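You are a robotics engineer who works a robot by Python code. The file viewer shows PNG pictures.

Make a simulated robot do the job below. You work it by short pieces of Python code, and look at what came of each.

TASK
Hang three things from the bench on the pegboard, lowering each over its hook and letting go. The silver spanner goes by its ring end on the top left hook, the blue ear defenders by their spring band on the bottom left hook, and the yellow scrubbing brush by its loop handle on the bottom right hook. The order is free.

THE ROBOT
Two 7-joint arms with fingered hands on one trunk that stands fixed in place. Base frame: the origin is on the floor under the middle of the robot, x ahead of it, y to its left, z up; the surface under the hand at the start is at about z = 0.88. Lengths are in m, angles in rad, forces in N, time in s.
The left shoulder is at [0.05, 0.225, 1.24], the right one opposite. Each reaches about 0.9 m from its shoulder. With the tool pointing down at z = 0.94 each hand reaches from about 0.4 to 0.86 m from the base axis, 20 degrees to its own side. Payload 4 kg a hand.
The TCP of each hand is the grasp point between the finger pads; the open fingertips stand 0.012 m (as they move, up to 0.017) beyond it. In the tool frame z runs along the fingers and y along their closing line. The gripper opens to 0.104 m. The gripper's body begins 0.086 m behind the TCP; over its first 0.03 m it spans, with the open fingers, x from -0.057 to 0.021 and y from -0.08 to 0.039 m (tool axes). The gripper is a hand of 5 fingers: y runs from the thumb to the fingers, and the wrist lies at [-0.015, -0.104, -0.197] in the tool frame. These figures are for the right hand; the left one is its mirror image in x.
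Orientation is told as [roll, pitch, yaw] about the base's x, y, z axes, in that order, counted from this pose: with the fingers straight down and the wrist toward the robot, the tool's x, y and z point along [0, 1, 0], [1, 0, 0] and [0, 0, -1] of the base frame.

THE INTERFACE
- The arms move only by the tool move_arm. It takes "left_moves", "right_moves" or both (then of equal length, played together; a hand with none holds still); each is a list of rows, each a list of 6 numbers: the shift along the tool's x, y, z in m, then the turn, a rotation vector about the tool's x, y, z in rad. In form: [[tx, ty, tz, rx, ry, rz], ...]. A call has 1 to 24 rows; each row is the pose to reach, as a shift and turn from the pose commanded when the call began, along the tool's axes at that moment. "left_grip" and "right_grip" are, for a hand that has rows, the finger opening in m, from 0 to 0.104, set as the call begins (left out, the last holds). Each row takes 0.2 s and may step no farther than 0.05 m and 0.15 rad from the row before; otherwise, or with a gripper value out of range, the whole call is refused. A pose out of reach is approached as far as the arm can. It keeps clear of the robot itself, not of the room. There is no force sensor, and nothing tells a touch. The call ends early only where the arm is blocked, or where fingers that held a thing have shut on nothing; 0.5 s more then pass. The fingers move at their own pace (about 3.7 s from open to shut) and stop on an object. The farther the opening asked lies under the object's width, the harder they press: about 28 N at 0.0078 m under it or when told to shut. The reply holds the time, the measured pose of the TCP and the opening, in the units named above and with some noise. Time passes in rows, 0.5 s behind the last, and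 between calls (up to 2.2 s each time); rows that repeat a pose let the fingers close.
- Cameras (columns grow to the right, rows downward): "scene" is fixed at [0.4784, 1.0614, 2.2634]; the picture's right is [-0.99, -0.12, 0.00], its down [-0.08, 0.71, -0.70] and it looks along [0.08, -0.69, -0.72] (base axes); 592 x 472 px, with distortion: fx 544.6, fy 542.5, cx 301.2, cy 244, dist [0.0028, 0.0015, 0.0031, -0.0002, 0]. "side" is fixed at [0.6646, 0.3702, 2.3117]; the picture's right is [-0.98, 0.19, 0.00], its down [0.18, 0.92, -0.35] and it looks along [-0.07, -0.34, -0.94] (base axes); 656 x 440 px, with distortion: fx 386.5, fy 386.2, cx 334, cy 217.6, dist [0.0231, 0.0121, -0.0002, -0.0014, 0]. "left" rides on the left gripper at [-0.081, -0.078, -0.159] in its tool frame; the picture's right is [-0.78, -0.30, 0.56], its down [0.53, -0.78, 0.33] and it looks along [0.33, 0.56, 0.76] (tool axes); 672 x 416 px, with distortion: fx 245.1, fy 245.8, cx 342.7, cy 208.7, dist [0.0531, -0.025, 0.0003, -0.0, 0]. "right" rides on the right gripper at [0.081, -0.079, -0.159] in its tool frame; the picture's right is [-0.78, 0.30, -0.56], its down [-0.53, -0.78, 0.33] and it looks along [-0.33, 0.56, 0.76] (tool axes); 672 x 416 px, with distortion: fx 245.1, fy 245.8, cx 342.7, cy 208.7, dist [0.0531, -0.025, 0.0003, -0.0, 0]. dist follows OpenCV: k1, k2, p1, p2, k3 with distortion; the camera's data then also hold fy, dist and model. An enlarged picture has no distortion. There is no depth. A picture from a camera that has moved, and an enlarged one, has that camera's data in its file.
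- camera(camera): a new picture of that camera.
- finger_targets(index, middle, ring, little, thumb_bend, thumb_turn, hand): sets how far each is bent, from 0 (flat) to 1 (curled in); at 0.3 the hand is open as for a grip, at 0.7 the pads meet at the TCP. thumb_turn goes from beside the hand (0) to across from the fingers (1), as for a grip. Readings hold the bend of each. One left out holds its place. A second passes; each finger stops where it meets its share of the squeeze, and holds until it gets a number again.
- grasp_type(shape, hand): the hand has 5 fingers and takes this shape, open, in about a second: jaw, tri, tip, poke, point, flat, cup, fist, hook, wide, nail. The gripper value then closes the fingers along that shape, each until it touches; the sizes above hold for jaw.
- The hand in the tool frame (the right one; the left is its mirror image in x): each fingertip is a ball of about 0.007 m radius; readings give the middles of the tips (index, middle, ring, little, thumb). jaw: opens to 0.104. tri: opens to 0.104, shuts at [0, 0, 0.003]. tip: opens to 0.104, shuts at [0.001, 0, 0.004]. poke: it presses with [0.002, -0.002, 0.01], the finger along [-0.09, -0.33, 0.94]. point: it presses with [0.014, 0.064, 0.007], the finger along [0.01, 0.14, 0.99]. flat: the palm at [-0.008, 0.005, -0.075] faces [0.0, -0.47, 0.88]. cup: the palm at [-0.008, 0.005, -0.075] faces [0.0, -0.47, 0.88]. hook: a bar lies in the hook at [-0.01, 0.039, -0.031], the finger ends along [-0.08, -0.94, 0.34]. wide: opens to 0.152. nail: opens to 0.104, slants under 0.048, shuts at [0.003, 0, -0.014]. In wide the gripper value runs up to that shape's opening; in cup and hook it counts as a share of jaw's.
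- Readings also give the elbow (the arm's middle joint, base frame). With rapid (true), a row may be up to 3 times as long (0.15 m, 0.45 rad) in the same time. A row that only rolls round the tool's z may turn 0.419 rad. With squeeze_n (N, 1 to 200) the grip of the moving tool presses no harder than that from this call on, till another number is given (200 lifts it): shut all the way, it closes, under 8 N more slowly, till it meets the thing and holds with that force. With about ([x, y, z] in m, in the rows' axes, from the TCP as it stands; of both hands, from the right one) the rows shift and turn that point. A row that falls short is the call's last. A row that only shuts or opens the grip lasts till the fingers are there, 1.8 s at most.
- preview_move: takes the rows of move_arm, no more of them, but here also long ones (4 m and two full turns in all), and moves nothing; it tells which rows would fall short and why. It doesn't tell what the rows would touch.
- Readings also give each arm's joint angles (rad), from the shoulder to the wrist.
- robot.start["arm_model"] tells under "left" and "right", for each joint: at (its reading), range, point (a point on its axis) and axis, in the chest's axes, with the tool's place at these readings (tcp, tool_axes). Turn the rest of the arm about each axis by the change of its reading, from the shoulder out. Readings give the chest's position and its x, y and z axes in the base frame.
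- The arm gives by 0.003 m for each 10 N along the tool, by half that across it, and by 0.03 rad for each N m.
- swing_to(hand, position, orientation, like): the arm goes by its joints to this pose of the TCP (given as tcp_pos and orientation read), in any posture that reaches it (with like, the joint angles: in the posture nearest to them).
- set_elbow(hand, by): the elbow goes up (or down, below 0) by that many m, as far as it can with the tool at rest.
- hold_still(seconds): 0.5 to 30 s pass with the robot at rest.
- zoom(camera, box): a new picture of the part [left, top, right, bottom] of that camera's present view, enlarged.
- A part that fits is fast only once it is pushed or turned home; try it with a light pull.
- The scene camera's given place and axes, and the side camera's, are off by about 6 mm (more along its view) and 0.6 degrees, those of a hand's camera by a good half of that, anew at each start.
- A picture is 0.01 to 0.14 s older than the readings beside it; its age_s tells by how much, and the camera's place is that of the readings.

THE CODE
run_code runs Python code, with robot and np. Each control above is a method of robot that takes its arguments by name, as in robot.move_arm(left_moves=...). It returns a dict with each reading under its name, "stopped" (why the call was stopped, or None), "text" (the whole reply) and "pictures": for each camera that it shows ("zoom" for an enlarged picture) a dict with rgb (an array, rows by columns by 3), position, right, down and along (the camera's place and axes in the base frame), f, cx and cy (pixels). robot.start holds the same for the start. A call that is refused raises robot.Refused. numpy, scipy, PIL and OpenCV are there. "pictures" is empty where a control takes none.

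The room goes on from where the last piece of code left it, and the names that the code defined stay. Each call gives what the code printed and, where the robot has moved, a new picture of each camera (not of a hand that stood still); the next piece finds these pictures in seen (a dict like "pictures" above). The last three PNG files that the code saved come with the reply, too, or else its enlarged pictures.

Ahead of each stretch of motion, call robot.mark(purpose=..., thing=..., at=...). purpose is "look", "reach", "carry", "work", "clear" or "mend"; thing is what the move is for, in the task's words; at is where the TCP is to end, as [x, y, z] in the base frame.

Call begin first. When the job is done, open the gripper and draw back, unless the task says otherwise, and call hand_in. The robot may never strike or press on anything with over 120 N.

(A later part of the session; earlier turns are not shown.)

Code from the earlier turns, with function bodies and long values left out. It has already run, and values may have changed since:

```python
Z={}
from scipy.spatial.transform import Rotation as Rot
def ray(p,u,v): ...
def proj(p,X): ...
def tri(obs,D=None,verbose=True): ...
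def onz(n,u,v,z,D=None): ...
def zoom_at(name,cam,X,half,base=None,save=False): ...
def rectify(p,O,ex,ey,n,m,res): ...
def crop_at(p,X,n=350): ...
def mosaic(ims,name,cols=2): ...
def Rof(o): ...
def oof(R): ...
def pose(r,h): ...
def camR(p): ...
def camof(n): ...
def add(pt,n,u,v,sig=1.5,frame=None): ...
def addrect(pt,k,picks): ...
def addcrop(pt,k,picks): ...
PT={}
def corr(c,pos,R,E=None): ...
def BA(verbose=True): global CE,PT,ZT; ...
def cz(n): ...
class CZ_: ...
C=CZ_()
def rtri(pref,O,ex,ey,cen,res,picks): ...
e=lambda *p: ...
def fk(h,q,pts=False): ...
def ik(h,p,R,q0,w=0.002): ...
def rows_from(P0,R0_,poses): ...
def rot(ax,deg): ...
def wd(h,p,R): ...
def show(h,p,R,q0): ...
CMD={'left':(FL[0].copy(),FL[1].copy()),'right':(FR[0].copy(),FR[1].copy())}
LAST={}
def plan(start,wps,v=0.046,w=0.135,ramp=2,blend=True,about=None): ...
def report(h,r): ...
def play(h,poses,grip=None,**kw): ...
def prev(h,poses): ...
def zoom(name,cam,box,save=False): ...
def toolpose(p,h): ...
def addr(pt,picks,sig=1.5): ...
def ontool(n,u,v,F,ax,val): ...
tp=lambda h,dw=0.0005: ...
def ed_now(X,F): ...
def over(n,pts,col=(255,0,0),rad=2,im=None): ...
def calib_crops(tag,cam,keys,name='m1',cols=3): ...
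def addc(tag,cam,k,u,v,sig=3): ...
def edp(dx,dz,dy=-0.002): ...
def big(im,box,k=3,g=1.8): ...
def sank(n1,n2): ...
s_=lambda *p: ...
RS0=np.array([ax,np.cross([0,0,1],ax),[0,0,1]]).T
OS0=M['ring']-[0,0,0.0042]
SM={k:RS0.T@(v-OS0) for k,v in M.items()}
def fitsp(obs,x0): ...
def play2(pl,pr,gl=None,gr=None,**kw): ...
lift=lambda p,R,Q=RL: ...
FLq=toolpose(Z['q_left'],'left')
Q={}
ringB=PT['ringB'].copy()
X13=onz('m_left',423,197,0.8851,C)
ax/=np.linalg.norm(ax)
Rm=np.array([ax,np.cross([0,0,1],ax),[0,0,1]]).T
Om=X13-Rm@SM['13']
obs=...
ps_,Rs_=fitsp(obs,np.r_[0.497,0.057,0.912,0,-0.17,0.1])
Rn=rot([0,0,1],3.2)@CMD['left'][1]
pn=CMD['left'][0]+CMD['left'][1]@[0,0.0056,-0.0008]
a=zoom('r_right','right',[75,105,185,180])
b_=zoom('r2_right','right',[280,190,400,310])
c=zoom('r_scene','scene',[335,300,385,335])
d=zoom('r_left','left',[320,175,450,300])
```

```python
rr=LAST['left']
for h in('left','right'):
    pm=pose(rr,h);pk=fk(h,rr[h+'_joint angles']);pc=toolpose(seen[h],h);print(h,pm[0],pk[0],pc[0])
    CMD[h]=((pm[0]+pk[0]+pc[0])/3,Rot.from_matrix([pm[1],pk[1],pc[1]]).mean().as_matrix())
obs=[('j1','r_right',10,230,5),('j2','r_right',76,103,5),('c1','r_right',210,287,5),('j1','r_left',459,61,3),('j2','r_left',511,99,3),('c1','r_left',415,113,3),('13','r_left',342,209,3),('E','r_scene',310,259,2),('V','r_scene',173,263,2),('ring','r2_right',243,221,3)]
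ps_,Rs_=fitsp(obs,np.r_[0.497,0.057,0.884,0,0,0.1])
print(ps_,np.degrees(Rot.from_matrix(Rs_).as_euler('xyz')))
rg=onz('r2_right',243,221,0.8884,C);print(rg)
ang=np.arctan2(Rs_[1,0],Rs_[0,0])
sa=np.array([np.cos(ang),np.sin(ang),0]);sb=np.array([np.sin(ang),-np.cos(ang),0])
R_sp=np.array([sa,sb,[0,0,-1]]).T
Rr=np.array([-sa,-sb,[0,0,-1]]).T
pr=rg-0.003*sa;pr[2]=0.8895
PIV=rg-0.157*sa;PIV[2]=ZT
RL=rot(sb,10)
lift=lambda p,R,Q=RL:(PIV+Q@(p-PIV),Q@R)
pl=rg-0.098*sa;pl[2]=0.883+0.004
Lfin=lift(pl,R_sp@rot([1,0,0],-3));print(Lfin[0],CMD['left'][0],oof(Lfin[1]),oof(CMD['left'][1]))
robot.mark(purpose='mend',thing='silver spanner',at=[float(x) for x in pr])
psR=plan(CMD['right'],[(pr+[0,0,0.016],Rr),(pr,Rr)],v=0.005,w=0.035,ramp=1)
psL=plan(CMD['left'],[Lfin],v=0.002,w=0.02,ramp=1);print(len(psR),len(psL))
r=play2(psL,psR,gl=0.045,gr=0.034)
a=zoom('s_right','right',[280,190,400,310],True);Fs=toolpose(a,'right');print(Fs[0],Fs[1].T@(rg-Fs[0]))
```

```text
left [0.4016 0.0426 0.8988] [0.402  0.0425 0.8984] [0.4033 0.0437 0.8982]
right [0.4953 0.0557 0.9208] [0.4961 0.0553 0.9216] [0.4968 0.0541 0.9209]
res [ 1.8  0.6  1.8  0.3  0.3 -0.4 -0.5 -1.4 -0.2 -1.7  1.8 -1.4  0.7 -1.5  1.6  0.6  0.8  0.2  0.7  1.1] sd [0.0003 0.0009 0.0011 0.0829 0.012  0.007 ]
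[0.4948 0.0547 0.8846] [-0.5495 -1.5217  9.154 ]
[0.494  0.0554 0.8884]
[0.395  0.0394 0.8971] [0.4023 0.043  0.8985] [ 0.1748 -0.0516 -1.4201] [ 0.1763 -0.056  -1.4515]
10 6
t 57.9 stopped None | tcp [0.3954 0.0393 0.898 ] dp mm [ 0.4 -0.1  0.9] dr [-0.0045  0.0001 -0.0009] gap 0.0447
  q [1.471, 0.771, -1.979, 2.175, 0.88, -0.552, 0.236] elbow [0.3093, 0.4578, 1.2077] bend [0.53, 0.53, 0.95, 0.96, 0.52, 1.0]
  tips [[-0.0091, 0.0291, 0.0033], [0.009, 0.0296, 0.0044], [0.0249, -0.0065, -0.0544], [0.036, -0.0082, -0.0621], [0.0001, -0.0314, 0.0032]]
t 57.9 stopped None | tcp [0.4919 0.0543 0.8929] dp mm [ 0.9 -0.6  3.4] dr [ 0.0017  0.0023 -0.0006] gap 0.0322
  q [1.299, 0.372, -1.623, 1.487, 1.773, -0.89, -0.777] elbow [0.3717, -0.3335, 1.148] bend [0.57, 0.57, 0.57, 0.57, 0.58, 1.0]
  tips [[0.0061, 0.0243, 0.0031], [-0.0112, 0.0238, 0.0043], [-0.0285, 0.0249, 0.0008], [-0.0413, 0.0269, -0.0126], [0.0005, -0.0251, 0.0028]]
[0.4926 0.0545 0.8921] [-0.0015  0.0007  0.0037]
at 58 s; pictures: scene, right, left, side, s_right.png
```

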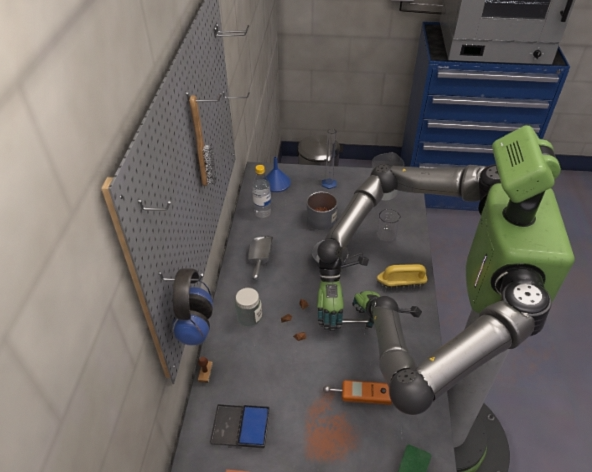

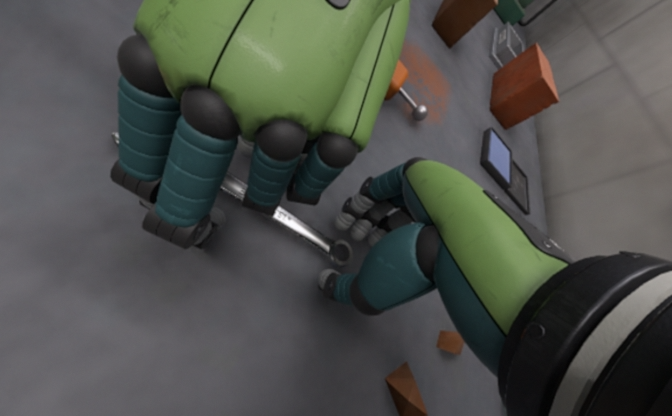

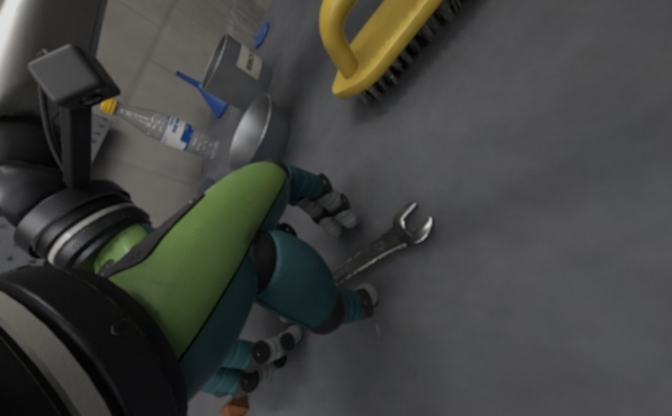

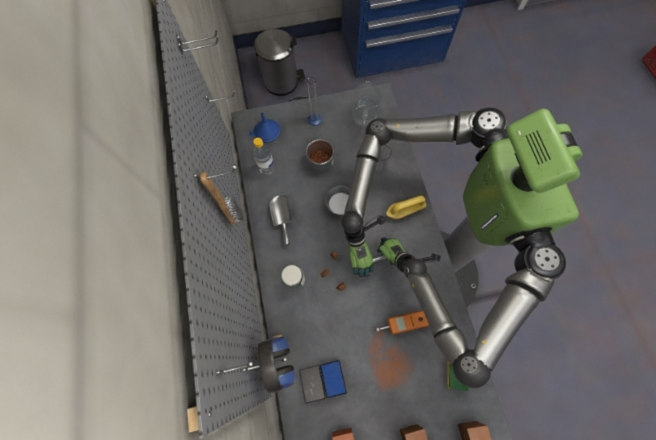

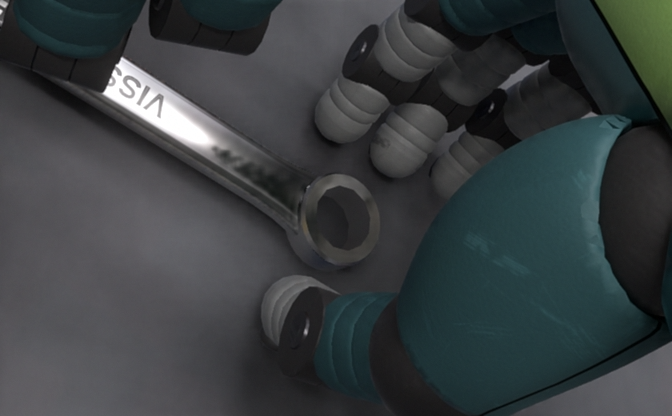

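```python
p0=CMD['right'][0]
r=play('right',[(p0,Rr)],grip=0.0,squeeze_n=14)
a=zoom('t0_right','right',[280,190,400,310])
ps=[lift(p0+[0,0,0.002],Rr,rot(sb,d)) for d in(1,3.5,6.5,9,10)]
robot.mark(purpose='mend',thing='silver spanner',at=[float(x) for x in ps[-1][0]])
r=play('right',ps)
a=zoom('t_right','right',[70,105,190,190]);b_=zoom('t2_right','right',[280,190,400,310]);c=zoom('t_scene','scene',[335,300,385,335]);d=zoom('t_left','left',[320,180,450,310])
mosaic([np.clip(x['rgb']*1.3,0,255).astype(np.uint8) for x in (a,b_,c,d)],'m0')
```

```text
t 59.6 stopped None | tcp [0.4917 0.0541 0.8928] dp mm [ 0.7 -0.8  3.3] dr [ 0.0036  0.0026 -0.0006] gap 0.0101
  q [1.299, 0.372, -1.623, 1.487, 1.773, -0.892, -0.778] elbow [0.3706, -0.3318, 1.1479] bend [0.67, 0.66, 0.71, 0.71, 0.64, 1.0]
  tips [[0.0055, 0.0103, 0.004], [-0.0107, 0.0125, 0.0033], [-0.0285, 0.0046, -0.0003], [-0.0418, 0.0065, -0.0117], [0.0004, -0.0163, 0.0033]]
t 61.1 stopped None | tcp [0.4859 0.0533 0.9176] dp mm [-0.7 -0.9 -0.5] dr [0.0045 0.0033 0.0014] gap 0.0094
  q [1.37, 0.443, -1.674, 1.686, 1.581, -0.763, -0.628] elbow [0.3682, -0.3556, 1.1719] bend [0.72, 0.7, 0.71, 0.71, 0.67, 1.0]
  tips [[0.0049, 0.0043, 0.0014], [-0.0097, 0.0081, 0.0011], [-0.0285, 0.0046, -0.0003], [-0.0418, 0.0065, -0.0117], [0.0012, -0.0065, 0.0]]
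at 61 s; pictures: scene, right, side, m0.png
```

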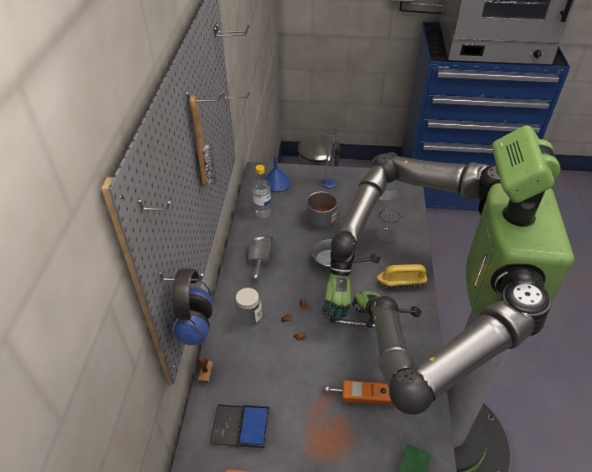

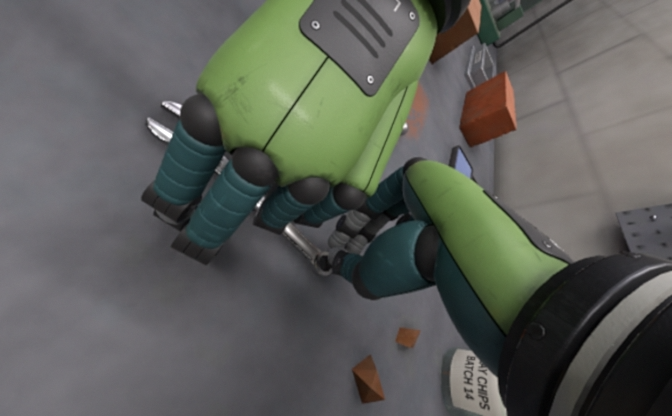

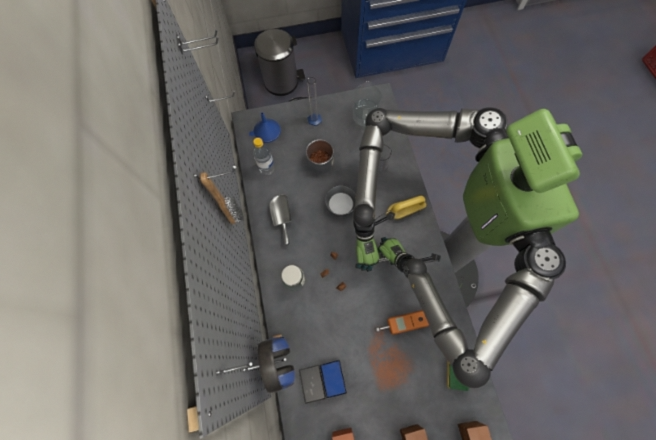

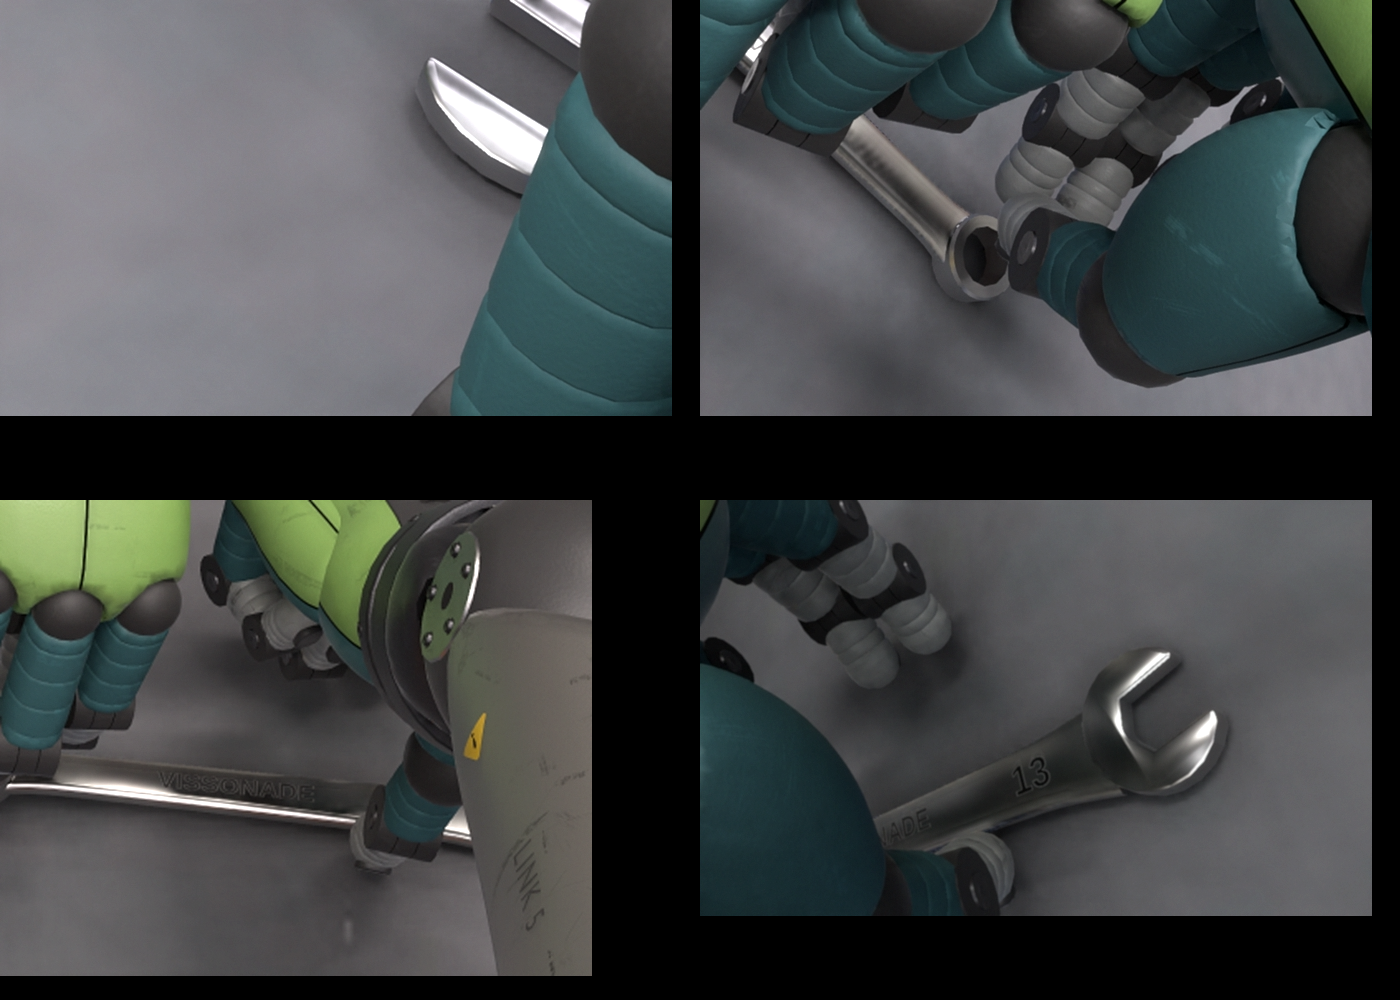

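```python
b_=zoom('u2_right','right',[280,190,400,310]);c=zoom('u_scene','scene',[325,300,385,340]);d=zoom('u_left','left',[320,180,450,310])
mosaic([np.clip(x['rgb']*1.3,0,255).astype(np.uint8) for x in (Z['t0_right'],b_,c,d)],'m0')
```

```text
at 61 s; pictures: m0.png
```

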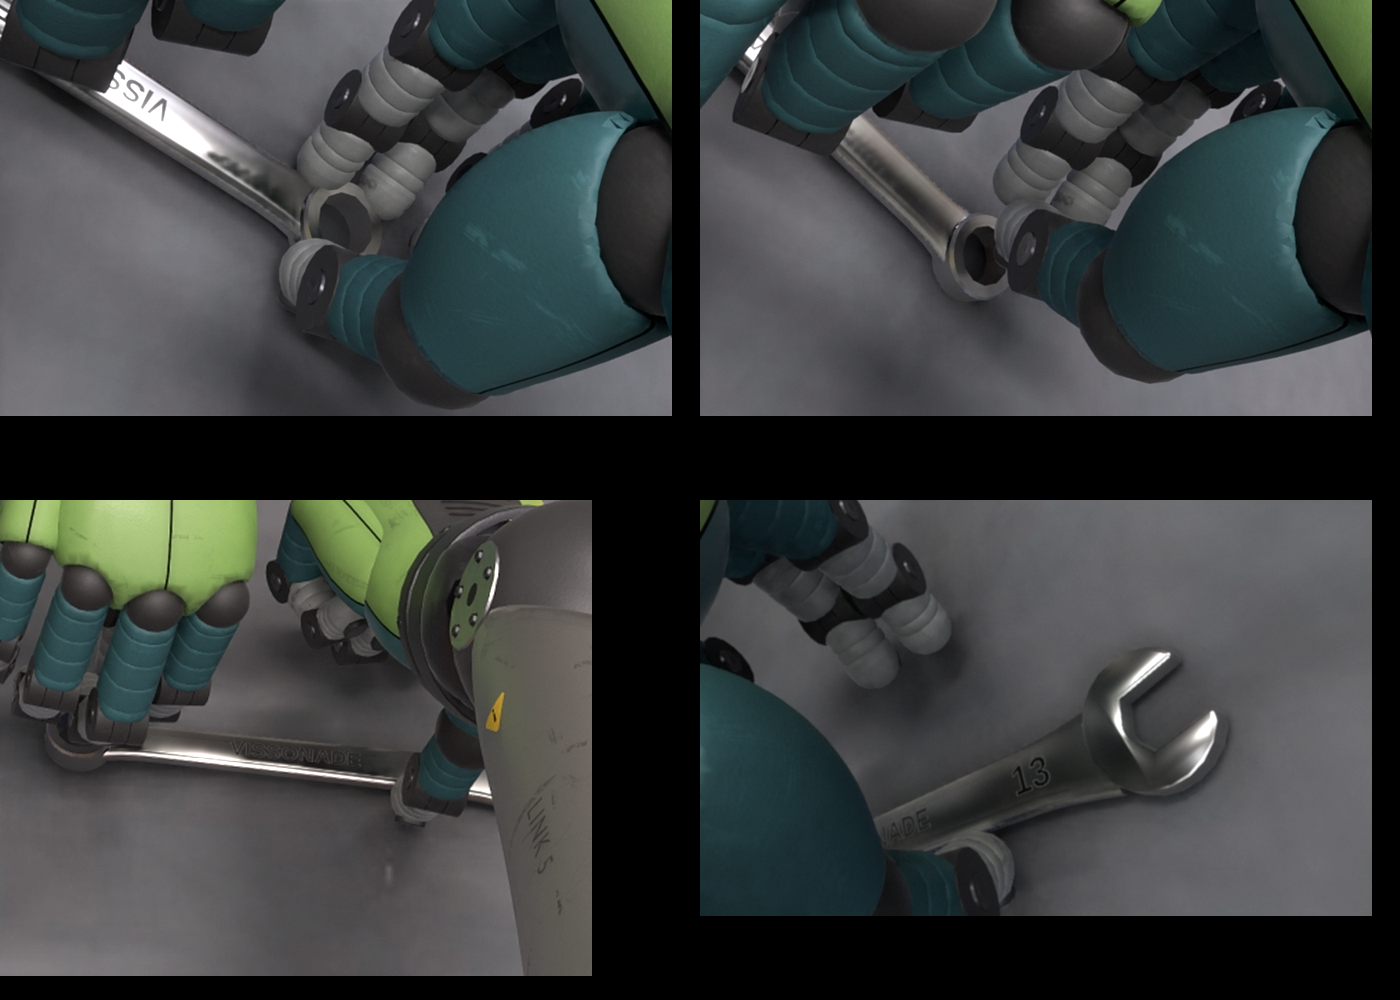

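```python
rg=onz('u2_right',280,249,0.8884,C);X1=onz('u_left',331,276,0.8851,C);X2=onz('u_scene',236,247,0.8856,C);X3=onz('u_scene',355,261,0.8855,C)
ang=np.arctan2(*(rg-X1)[[1,0]]);print(rg,X1,X2,X3,np.degrees(ang),np.linalg.norm((rg-X1)[:2]))
def setup(rg,ang):
    global sa,sb,R_sp,Rr,pr,PIV,RL,Lfin,lift
    sa=np.array([np.cos(ang),np.sin(ang),0]);sb=np.array([np.sin(ang),-np.cos(ang),0])
    R_sp=np.array([sa,sb,[0,0,-1]]).T;Rr=np.array([-sa,-sb,[0,0,-1]]).T
    pr=rg-0.0018*sa;pr[2]=0.8895
    PIV=rg-0.157*sa;PIV[2]=ZT;RL=rot(sb,10)
    lift=lambda p,R,Q=RL:(PIV+Q@(p-PIV),Q@R)
    pl=rg-0.096*sa;pl[2]=0.8857
    Lfin=lift(pl,R_sp@rot([1,0,0],-3))
setup(rg,ang)
robot.mark(purpose='mend',thing='silver spanner',at=[float(x) for x in pr])
psR=plan(CMD['right'],[(pr+[0,0,0.016],Rr),(pr,Rr)],v=0.005,w=0.04,ramp=1)
psL=plan(CMD['left'],[Lfin],v=0.003,w=0.025,ramp=1);print(len(psR),len(psL))
r=play2(psL,psR,gl=0.036,gr=0.034)
a=zoom('v_right','right',[280,190,400,310]);Fs=toolpose(a,'right');print(Fs[0],Fs[1].T@(rg-Fs[0]))
d=zoom('v_left','left',[320,180,450,310])
mosaic([np.clip(x['rgb']*1.3,0,255).astype(np.uint8) for x in (a,d)],'m0')
```

```text
[0.4954 0.0542 0.8884] [0.3799 0.0531 0.8851] [0.4478 0.0523 0.8856] [0.4105 0.0531 0.8855] 0.5487353758440309 0.11549075639873142
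10 8
t 64.0 stopped None | tcp [0.3989 0.0517 0.8957] dp mm [ 1.6 -1.6 -0.5] dr [ 0.0026 -0.0032 -0.0015] gap 0.0357
  q [1.62, 0.754, -2.143, 2.122, 1.18, -0.387, -0.108] elbow [0.3164, 0.4497, 1.2423] bend [0.56, 0.56, 0.95, 0.96, 0.56, 1.0]
  tips [[-0.0088, 0.0254, 0.0036], [0.0092, 0.0253, 0.004], [0.0249, -0.0065, -0.0544], [0.0365, -0.0086, -0.062], [-0.0004, -0.0259, 0.0036]]
t 64.0 stopped None | tcp [0.4931 0.0549 0.8921] dp mm [-0.5  0.7  2.6] dr [ 0.      0.     -0.0014] gap 0.0316
  q [1.318, 0.396, -1.658, 1.55, 1.665, -0.803, -0.552] elbow [0.3725, -0.3402, 1.154] bend [0.57, 0.57, 0.57, 0.57, 0.57, 1.0]
  tips [[0.0062, 0.0227, 0.0034], [-0.011, 0.0228, 0.0035], [-0.0282, 0.0243, 0.0], [-0.0425, 0.0259, -0.0118], [-0.0003, -0.0249, 0.0028]]
[0.4924 0.0547 0.892 ] [-0.003  -0.0005  0.0036]
at 64 s; pictures: scene, right, left, side, m0.png
```

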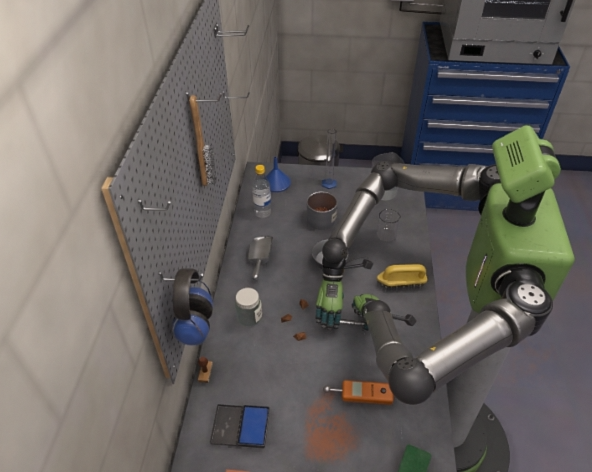

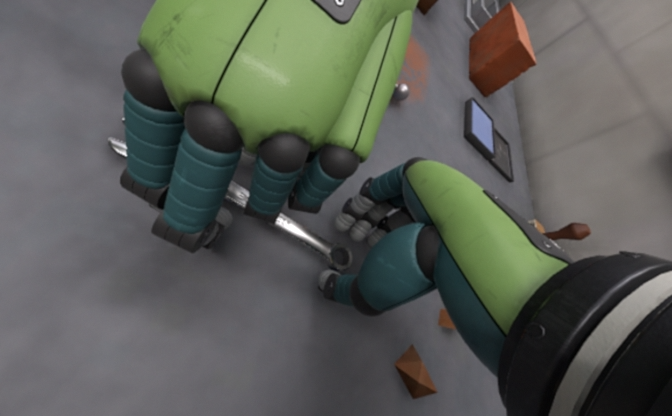

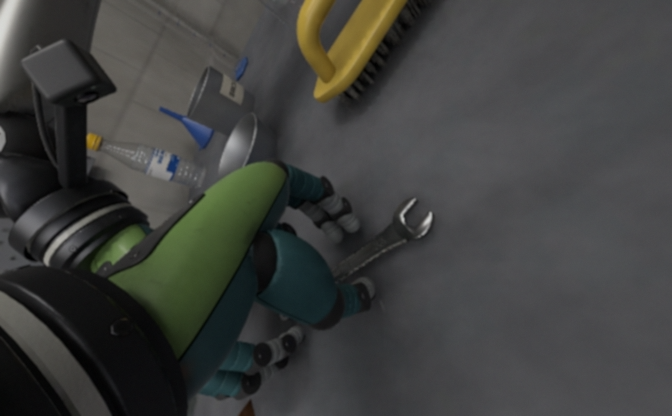

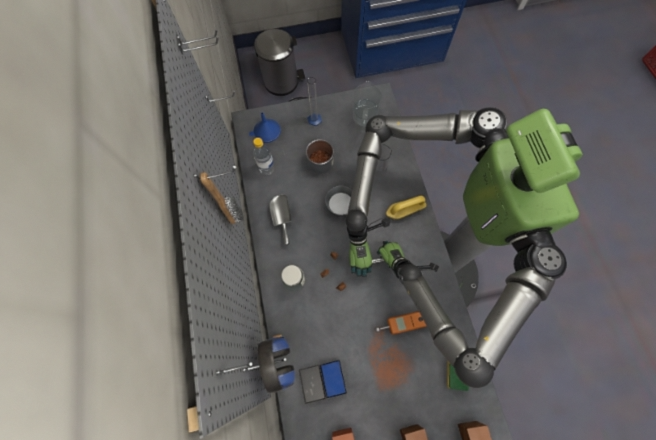

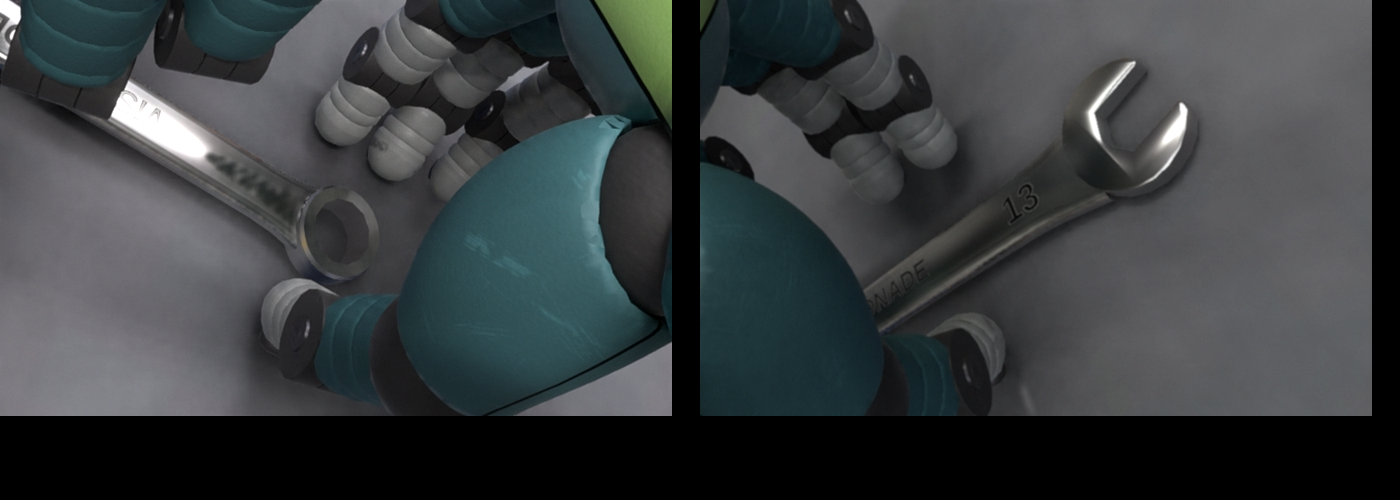

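```python
for n,uv in(('o_right',(332,213)),('s_right',(341,219)),('v_right',(339,233))):
    F=toolpose(Z[n],'right');print(n,ontool(n,*uv,F,2,0.004))
rt=ontool('v_right',339,233,Fs,2,0.004)
p0=CMD['right'][0]+Rr@np.array([rt[0]+0.0008,rt[1]+0.0003,0])
r=play('right',[(p0,Rr)]*2,grip=0.0,squeeze_n=14)
a=zoom('w_right','right',[280,190,400,310]);d=zoom('w_left','left',[320,180,450,310]);c=zoom('w_scene','scene',[335,300,385,335])
mosaic([np.clip(x['rgb']*1.3,0,255).astype(np.uint8) for x in (a,d,c)],'m0')
```

```text
o_right [-0.0003  0.001   0.004 ]
s_right [-0.0029  0.0009  0.004 ]
v_right [-0.0036 -0.0024  0.004 ]
t 64.8 stopped None | tcp [0.4953 0.052  0.892 ] dp mm [-1.1 -0.2  2.5] dr [-0.003   0.003  -0.0024] gap 0.013
  q [1.318, 0.4, -1.655, 1.543, 1.67, -0.81, -0.562] elbow [0.3639, -0.3427, 1.1543] bend [0.65, 0.65, 0.64, 0.64, 0.64, 1.0]
  tips [[0.006, 0.0129, 0.0038], [-0.0106, 0.0132, 0.0035], [-0.0276, 0.0154, -0.0006], [-0.0435, 0.0166, -0.0125], [0.0006, -0.0188, 0.0038]]
at 65 s; pictures: scene, right, side, m0.png
```

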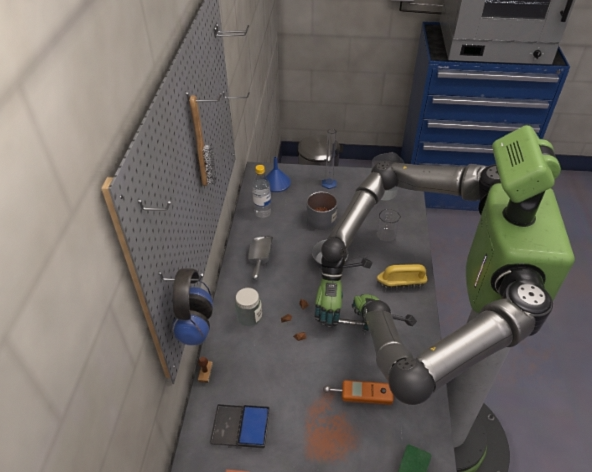

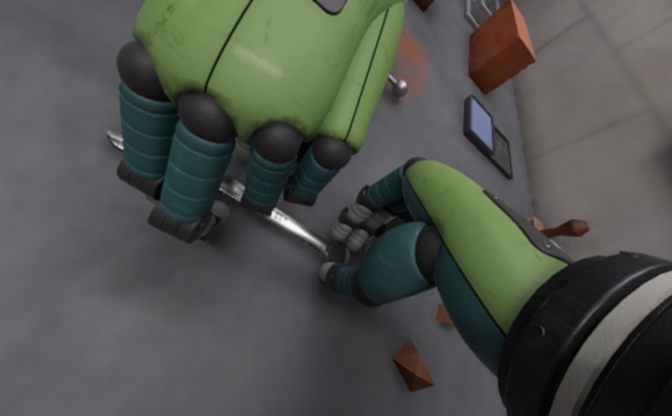

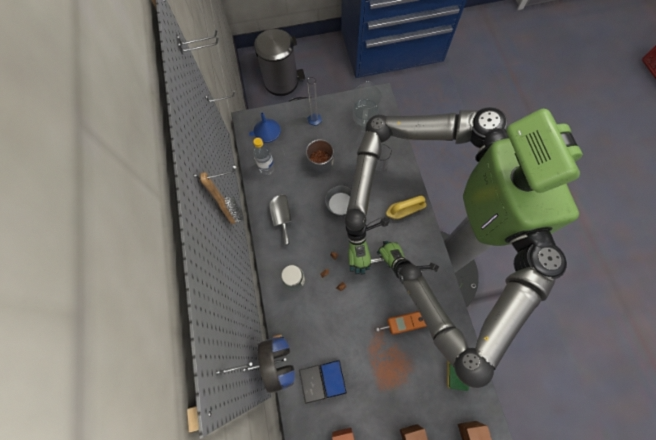

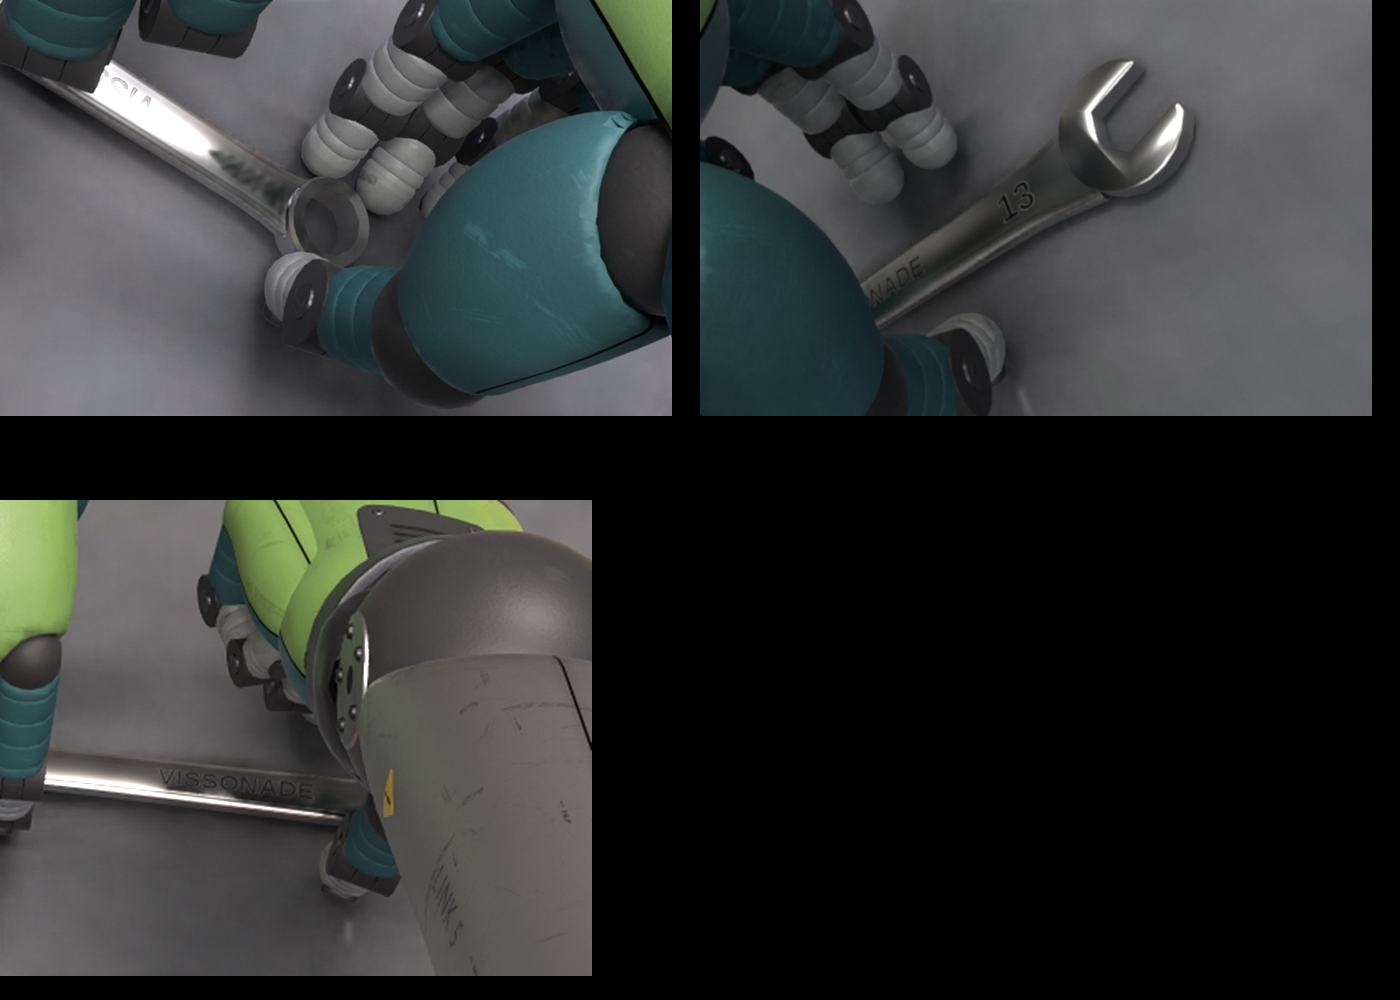

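```python
a=zoom('x_right','right',[280,190,400,310]);d=zoom('x_left','left',[320,180,450,310]);c=zoom('x_scene','scene',[335,300,385,335])
mosaic([np.clip(x['rgb']*1.3,0,255).astype(np.uint8) for x in (a,d,c)],'m0')
print(robot.preview_move(right_moves=[[0,0,0,0,0,0]])['text'])
```

```text
every row is in reach
right fingertips at the last pose, as now bent (base frame): [[0.49, 0.065, 0.885], [0.507, 0.065, 0.885], [0.524, 0.068, 0.889], [0.539, 0.07, 0.901], [0.495, 0.033, 0.885]]
at 65 s; pictures: scene, side, m0.png
```

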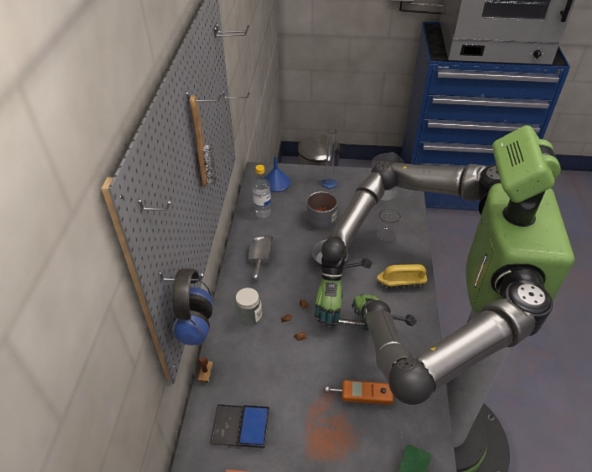

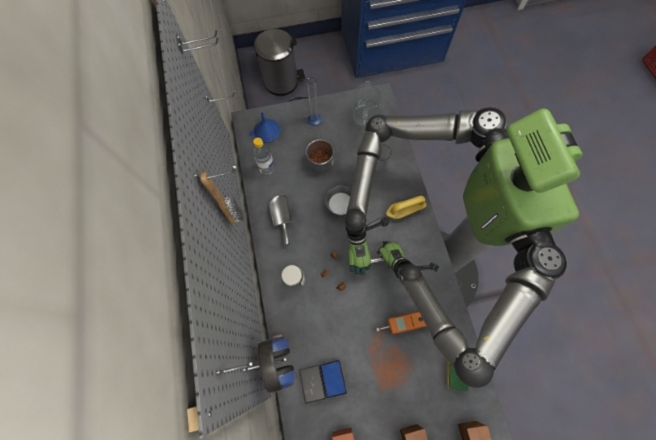

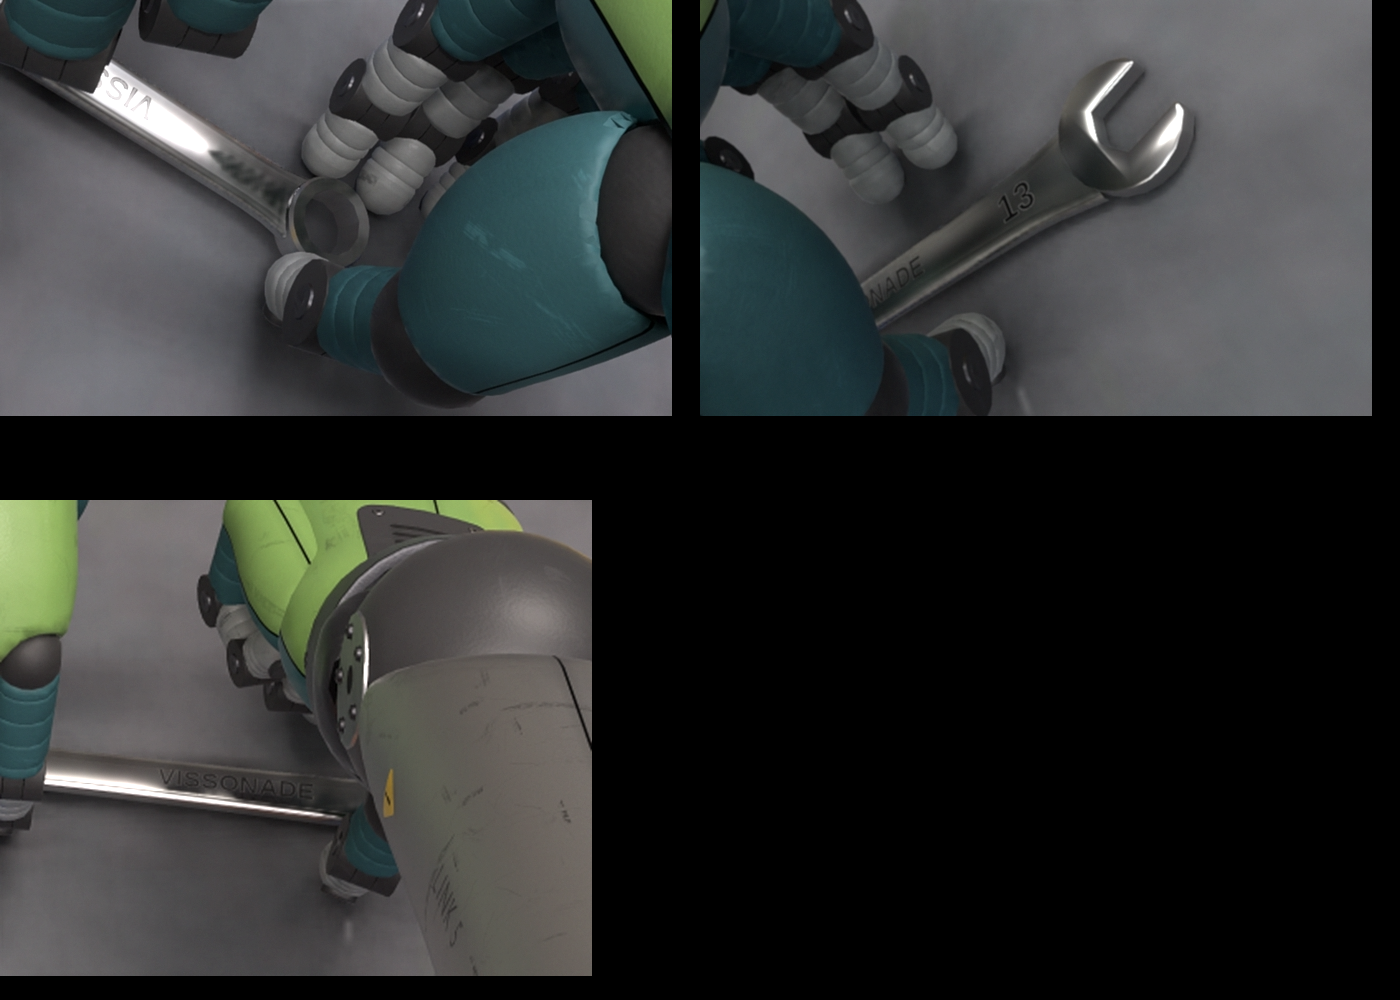

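```python
p0=CMD['right'][0]+[0,0,0.0017]
r=play('right',[(p0,Rr)]*2,grip=0.0)
a=zoom('x_right','right',[280,190,400,310]);d=zoom('x_left','left',[320,180,450,310]);c=zoom('x_scene','scene',[335,300,385,335])
mosaic([np.clip(x['rgb']*1.3,0,255).astype(np.uint8) for x in (a,d,c)],'m0')
```

```text
t 65.7 stopped None | tcp [0.4965 0.0526 0.8926] dp mm [0.1 0.4 1.4] dr [ 0.003  -0.001  -0.0024] gap 0.008
  q [1.316, 0.4, -1.653, 1.541, 1.674, -0.808, -0.567] elbow [0.3688, -0.3417, 1.1527] bend [0.66, 0.68, 0.71, 0.71, 0.65, 1.0]
  tips [[0.0072, 0.0113, 0.0046], [-0.0113, 0.0102, 0.0037], [-0.0275, 0.004, 0.0005], [-0.0426, 0.0064, -0.0118], [-0.0001, -0.0159, 0.0029]]
at 66 s; pictures: scene, right, side, m0.png
```

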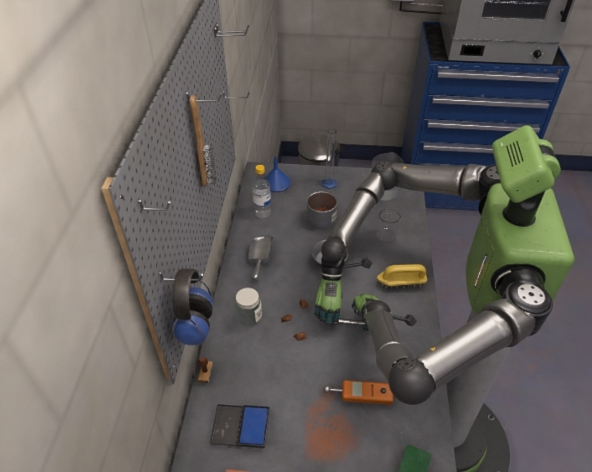

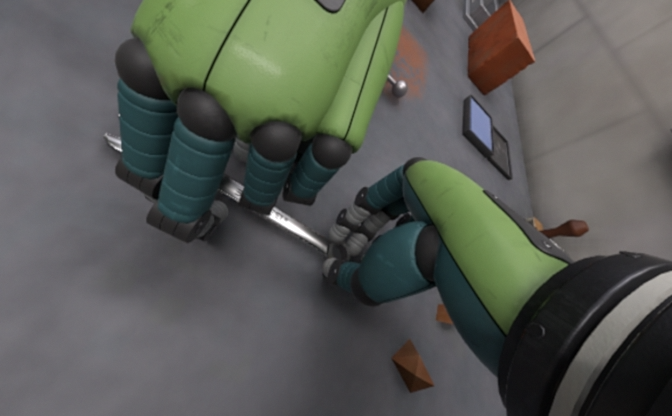

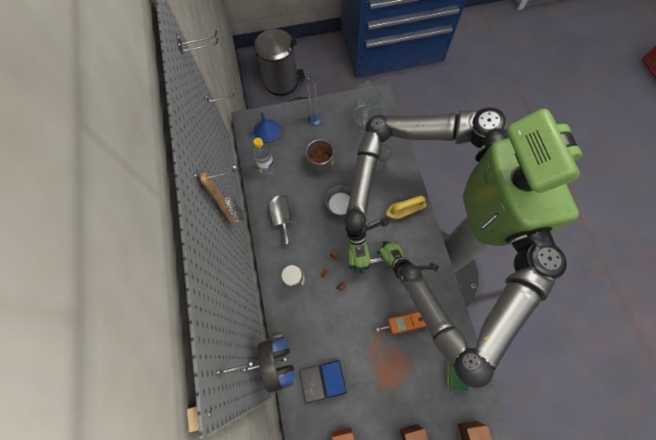

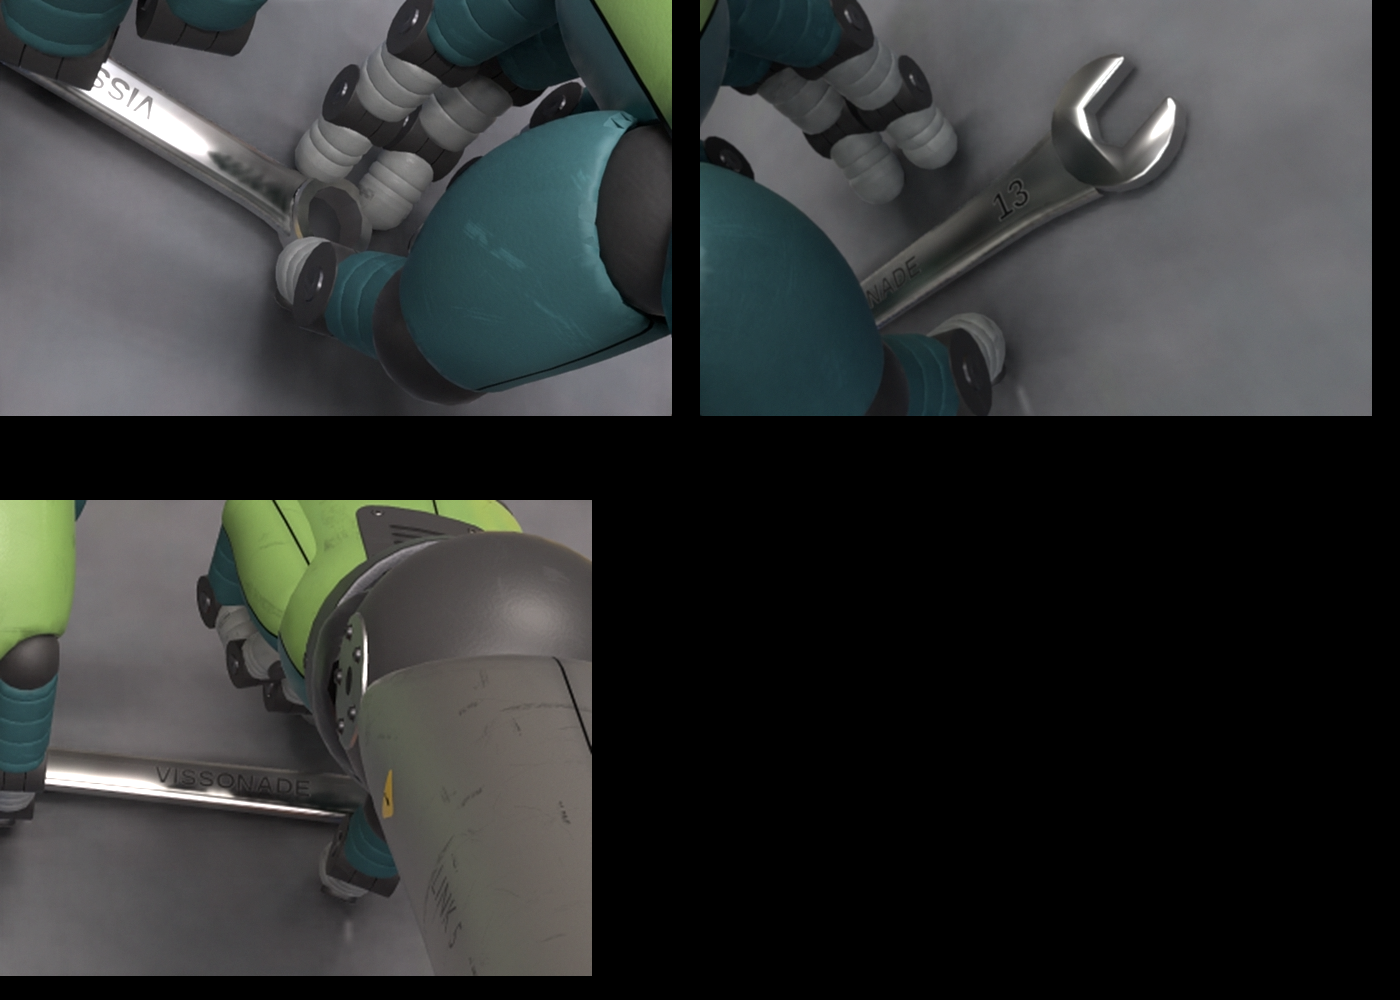

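```python
FLx=toolpose(Z['x_left'],'left');print(FLx[0],CMD['left'][0])
for uv,z in(((311,199),0.8851),((212,268),0.8855)):
    X=onz('x_left',*uv,z,C);X[2]=0.883
    for dg in(10,):
        Xl=PIV+rot(sb,dg)@(X-PIV);print(X,dg,FLx[1].T@(Xl-FLx[0]))
print(onz('x_scene',163,275,0.8856,C),onz('x_scene',304,289,0.8855,C),onz('x_right',331,217,0.8884,C))
```

```text
[0.3988 0.0547 0.895 ] [0.3973 0.0533 0.8962]
[0.3786 0.0522 0.883 ] 10 [-0.022   0.0024  0.0013]
[0.4123 0.0518 0.883 ] 10 [0.0116 0.003  0.0015]
[0.4484 0.0512 0.8856] [0.4115 0.0512 0.8855] [0.4961 0.052  0.8884]
at 66 s; pictures: none, as the robot has not moved
```

```python
p0=CMD['right'][0]
psR=[lift(p0,Rr,rot(sb,d)) for d in(3,8,10,10,10)]
pn=CMD['left'][0]+CMD['left'][1]@[0,0.0024,-0.0004]
psL=[(pn,CMD['left'][1])]*5
robot.mark(purpose='mend',thing='silver spanner',at=[float(x) for x in pn])
r=play2(psL,psR,gl=0.0)
a=zoom('y_right','right',[70,105,190,190]);b_=zoom('y2_right','right',[280,190,400,310]);c=zoom('y_scene','scene',[335,300,385,335]);d=zoom('y_left','left',[320,180,450,310])
mosaic([np.clip(x['rgb']*1.3,0,255).astype(np.uint8) for x in (a,b_,c,d)],'m0')
```

```text
t 67.2 stopped None | tcp [0.3985 0.0511 0.8959] dp mm [ 1.2  0.2 -0.8] dr [ 0.0026 -0.0032 -0.0015] gap 0.0102
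  q [1.616, 0.749, -2.136, 2.122, 1.171, -0.393, -0.099] elbow [0.3149, 0.451, 1.2432] bend [0.67, 0.67, 0.96, 0.97, 0.65, 1.0]
  tips [[-0.0097, 0.0112, 0.0044], [0.0092, 0.0106, 0.0035], [0.0251, -0.0073, -0.0563], [0.0368, -0.0074, -0.0625], [0.0009, -0.0137, 0.0021]]
t 67.2 stopped None | tcp [0.4902 0.0514 0.9194] dp mm [-1.8 -0.7  0.9] dr [0.007  0.0016 0.0026] gap 0.0073
  q [1.401, 0.452, -1.719, 1.728, 1.433, -0.707, -0.361] elbow [0.371, -0.3604, 1.182] bend [0.65, 0.69, 0.71, 0.71, 0.65, 1.0]
  tips [[0.0072, 0.0113, 0.0046], [-0.0117, 0.0085, 0.0032], [-0.0275, 0.004, 0.0005], [-0.0426, 0.0064, -0.0118], [0.0006, -0.0154, 0.0031]]
at 67 s; pictures: scene, right, left, side, m0.png
```

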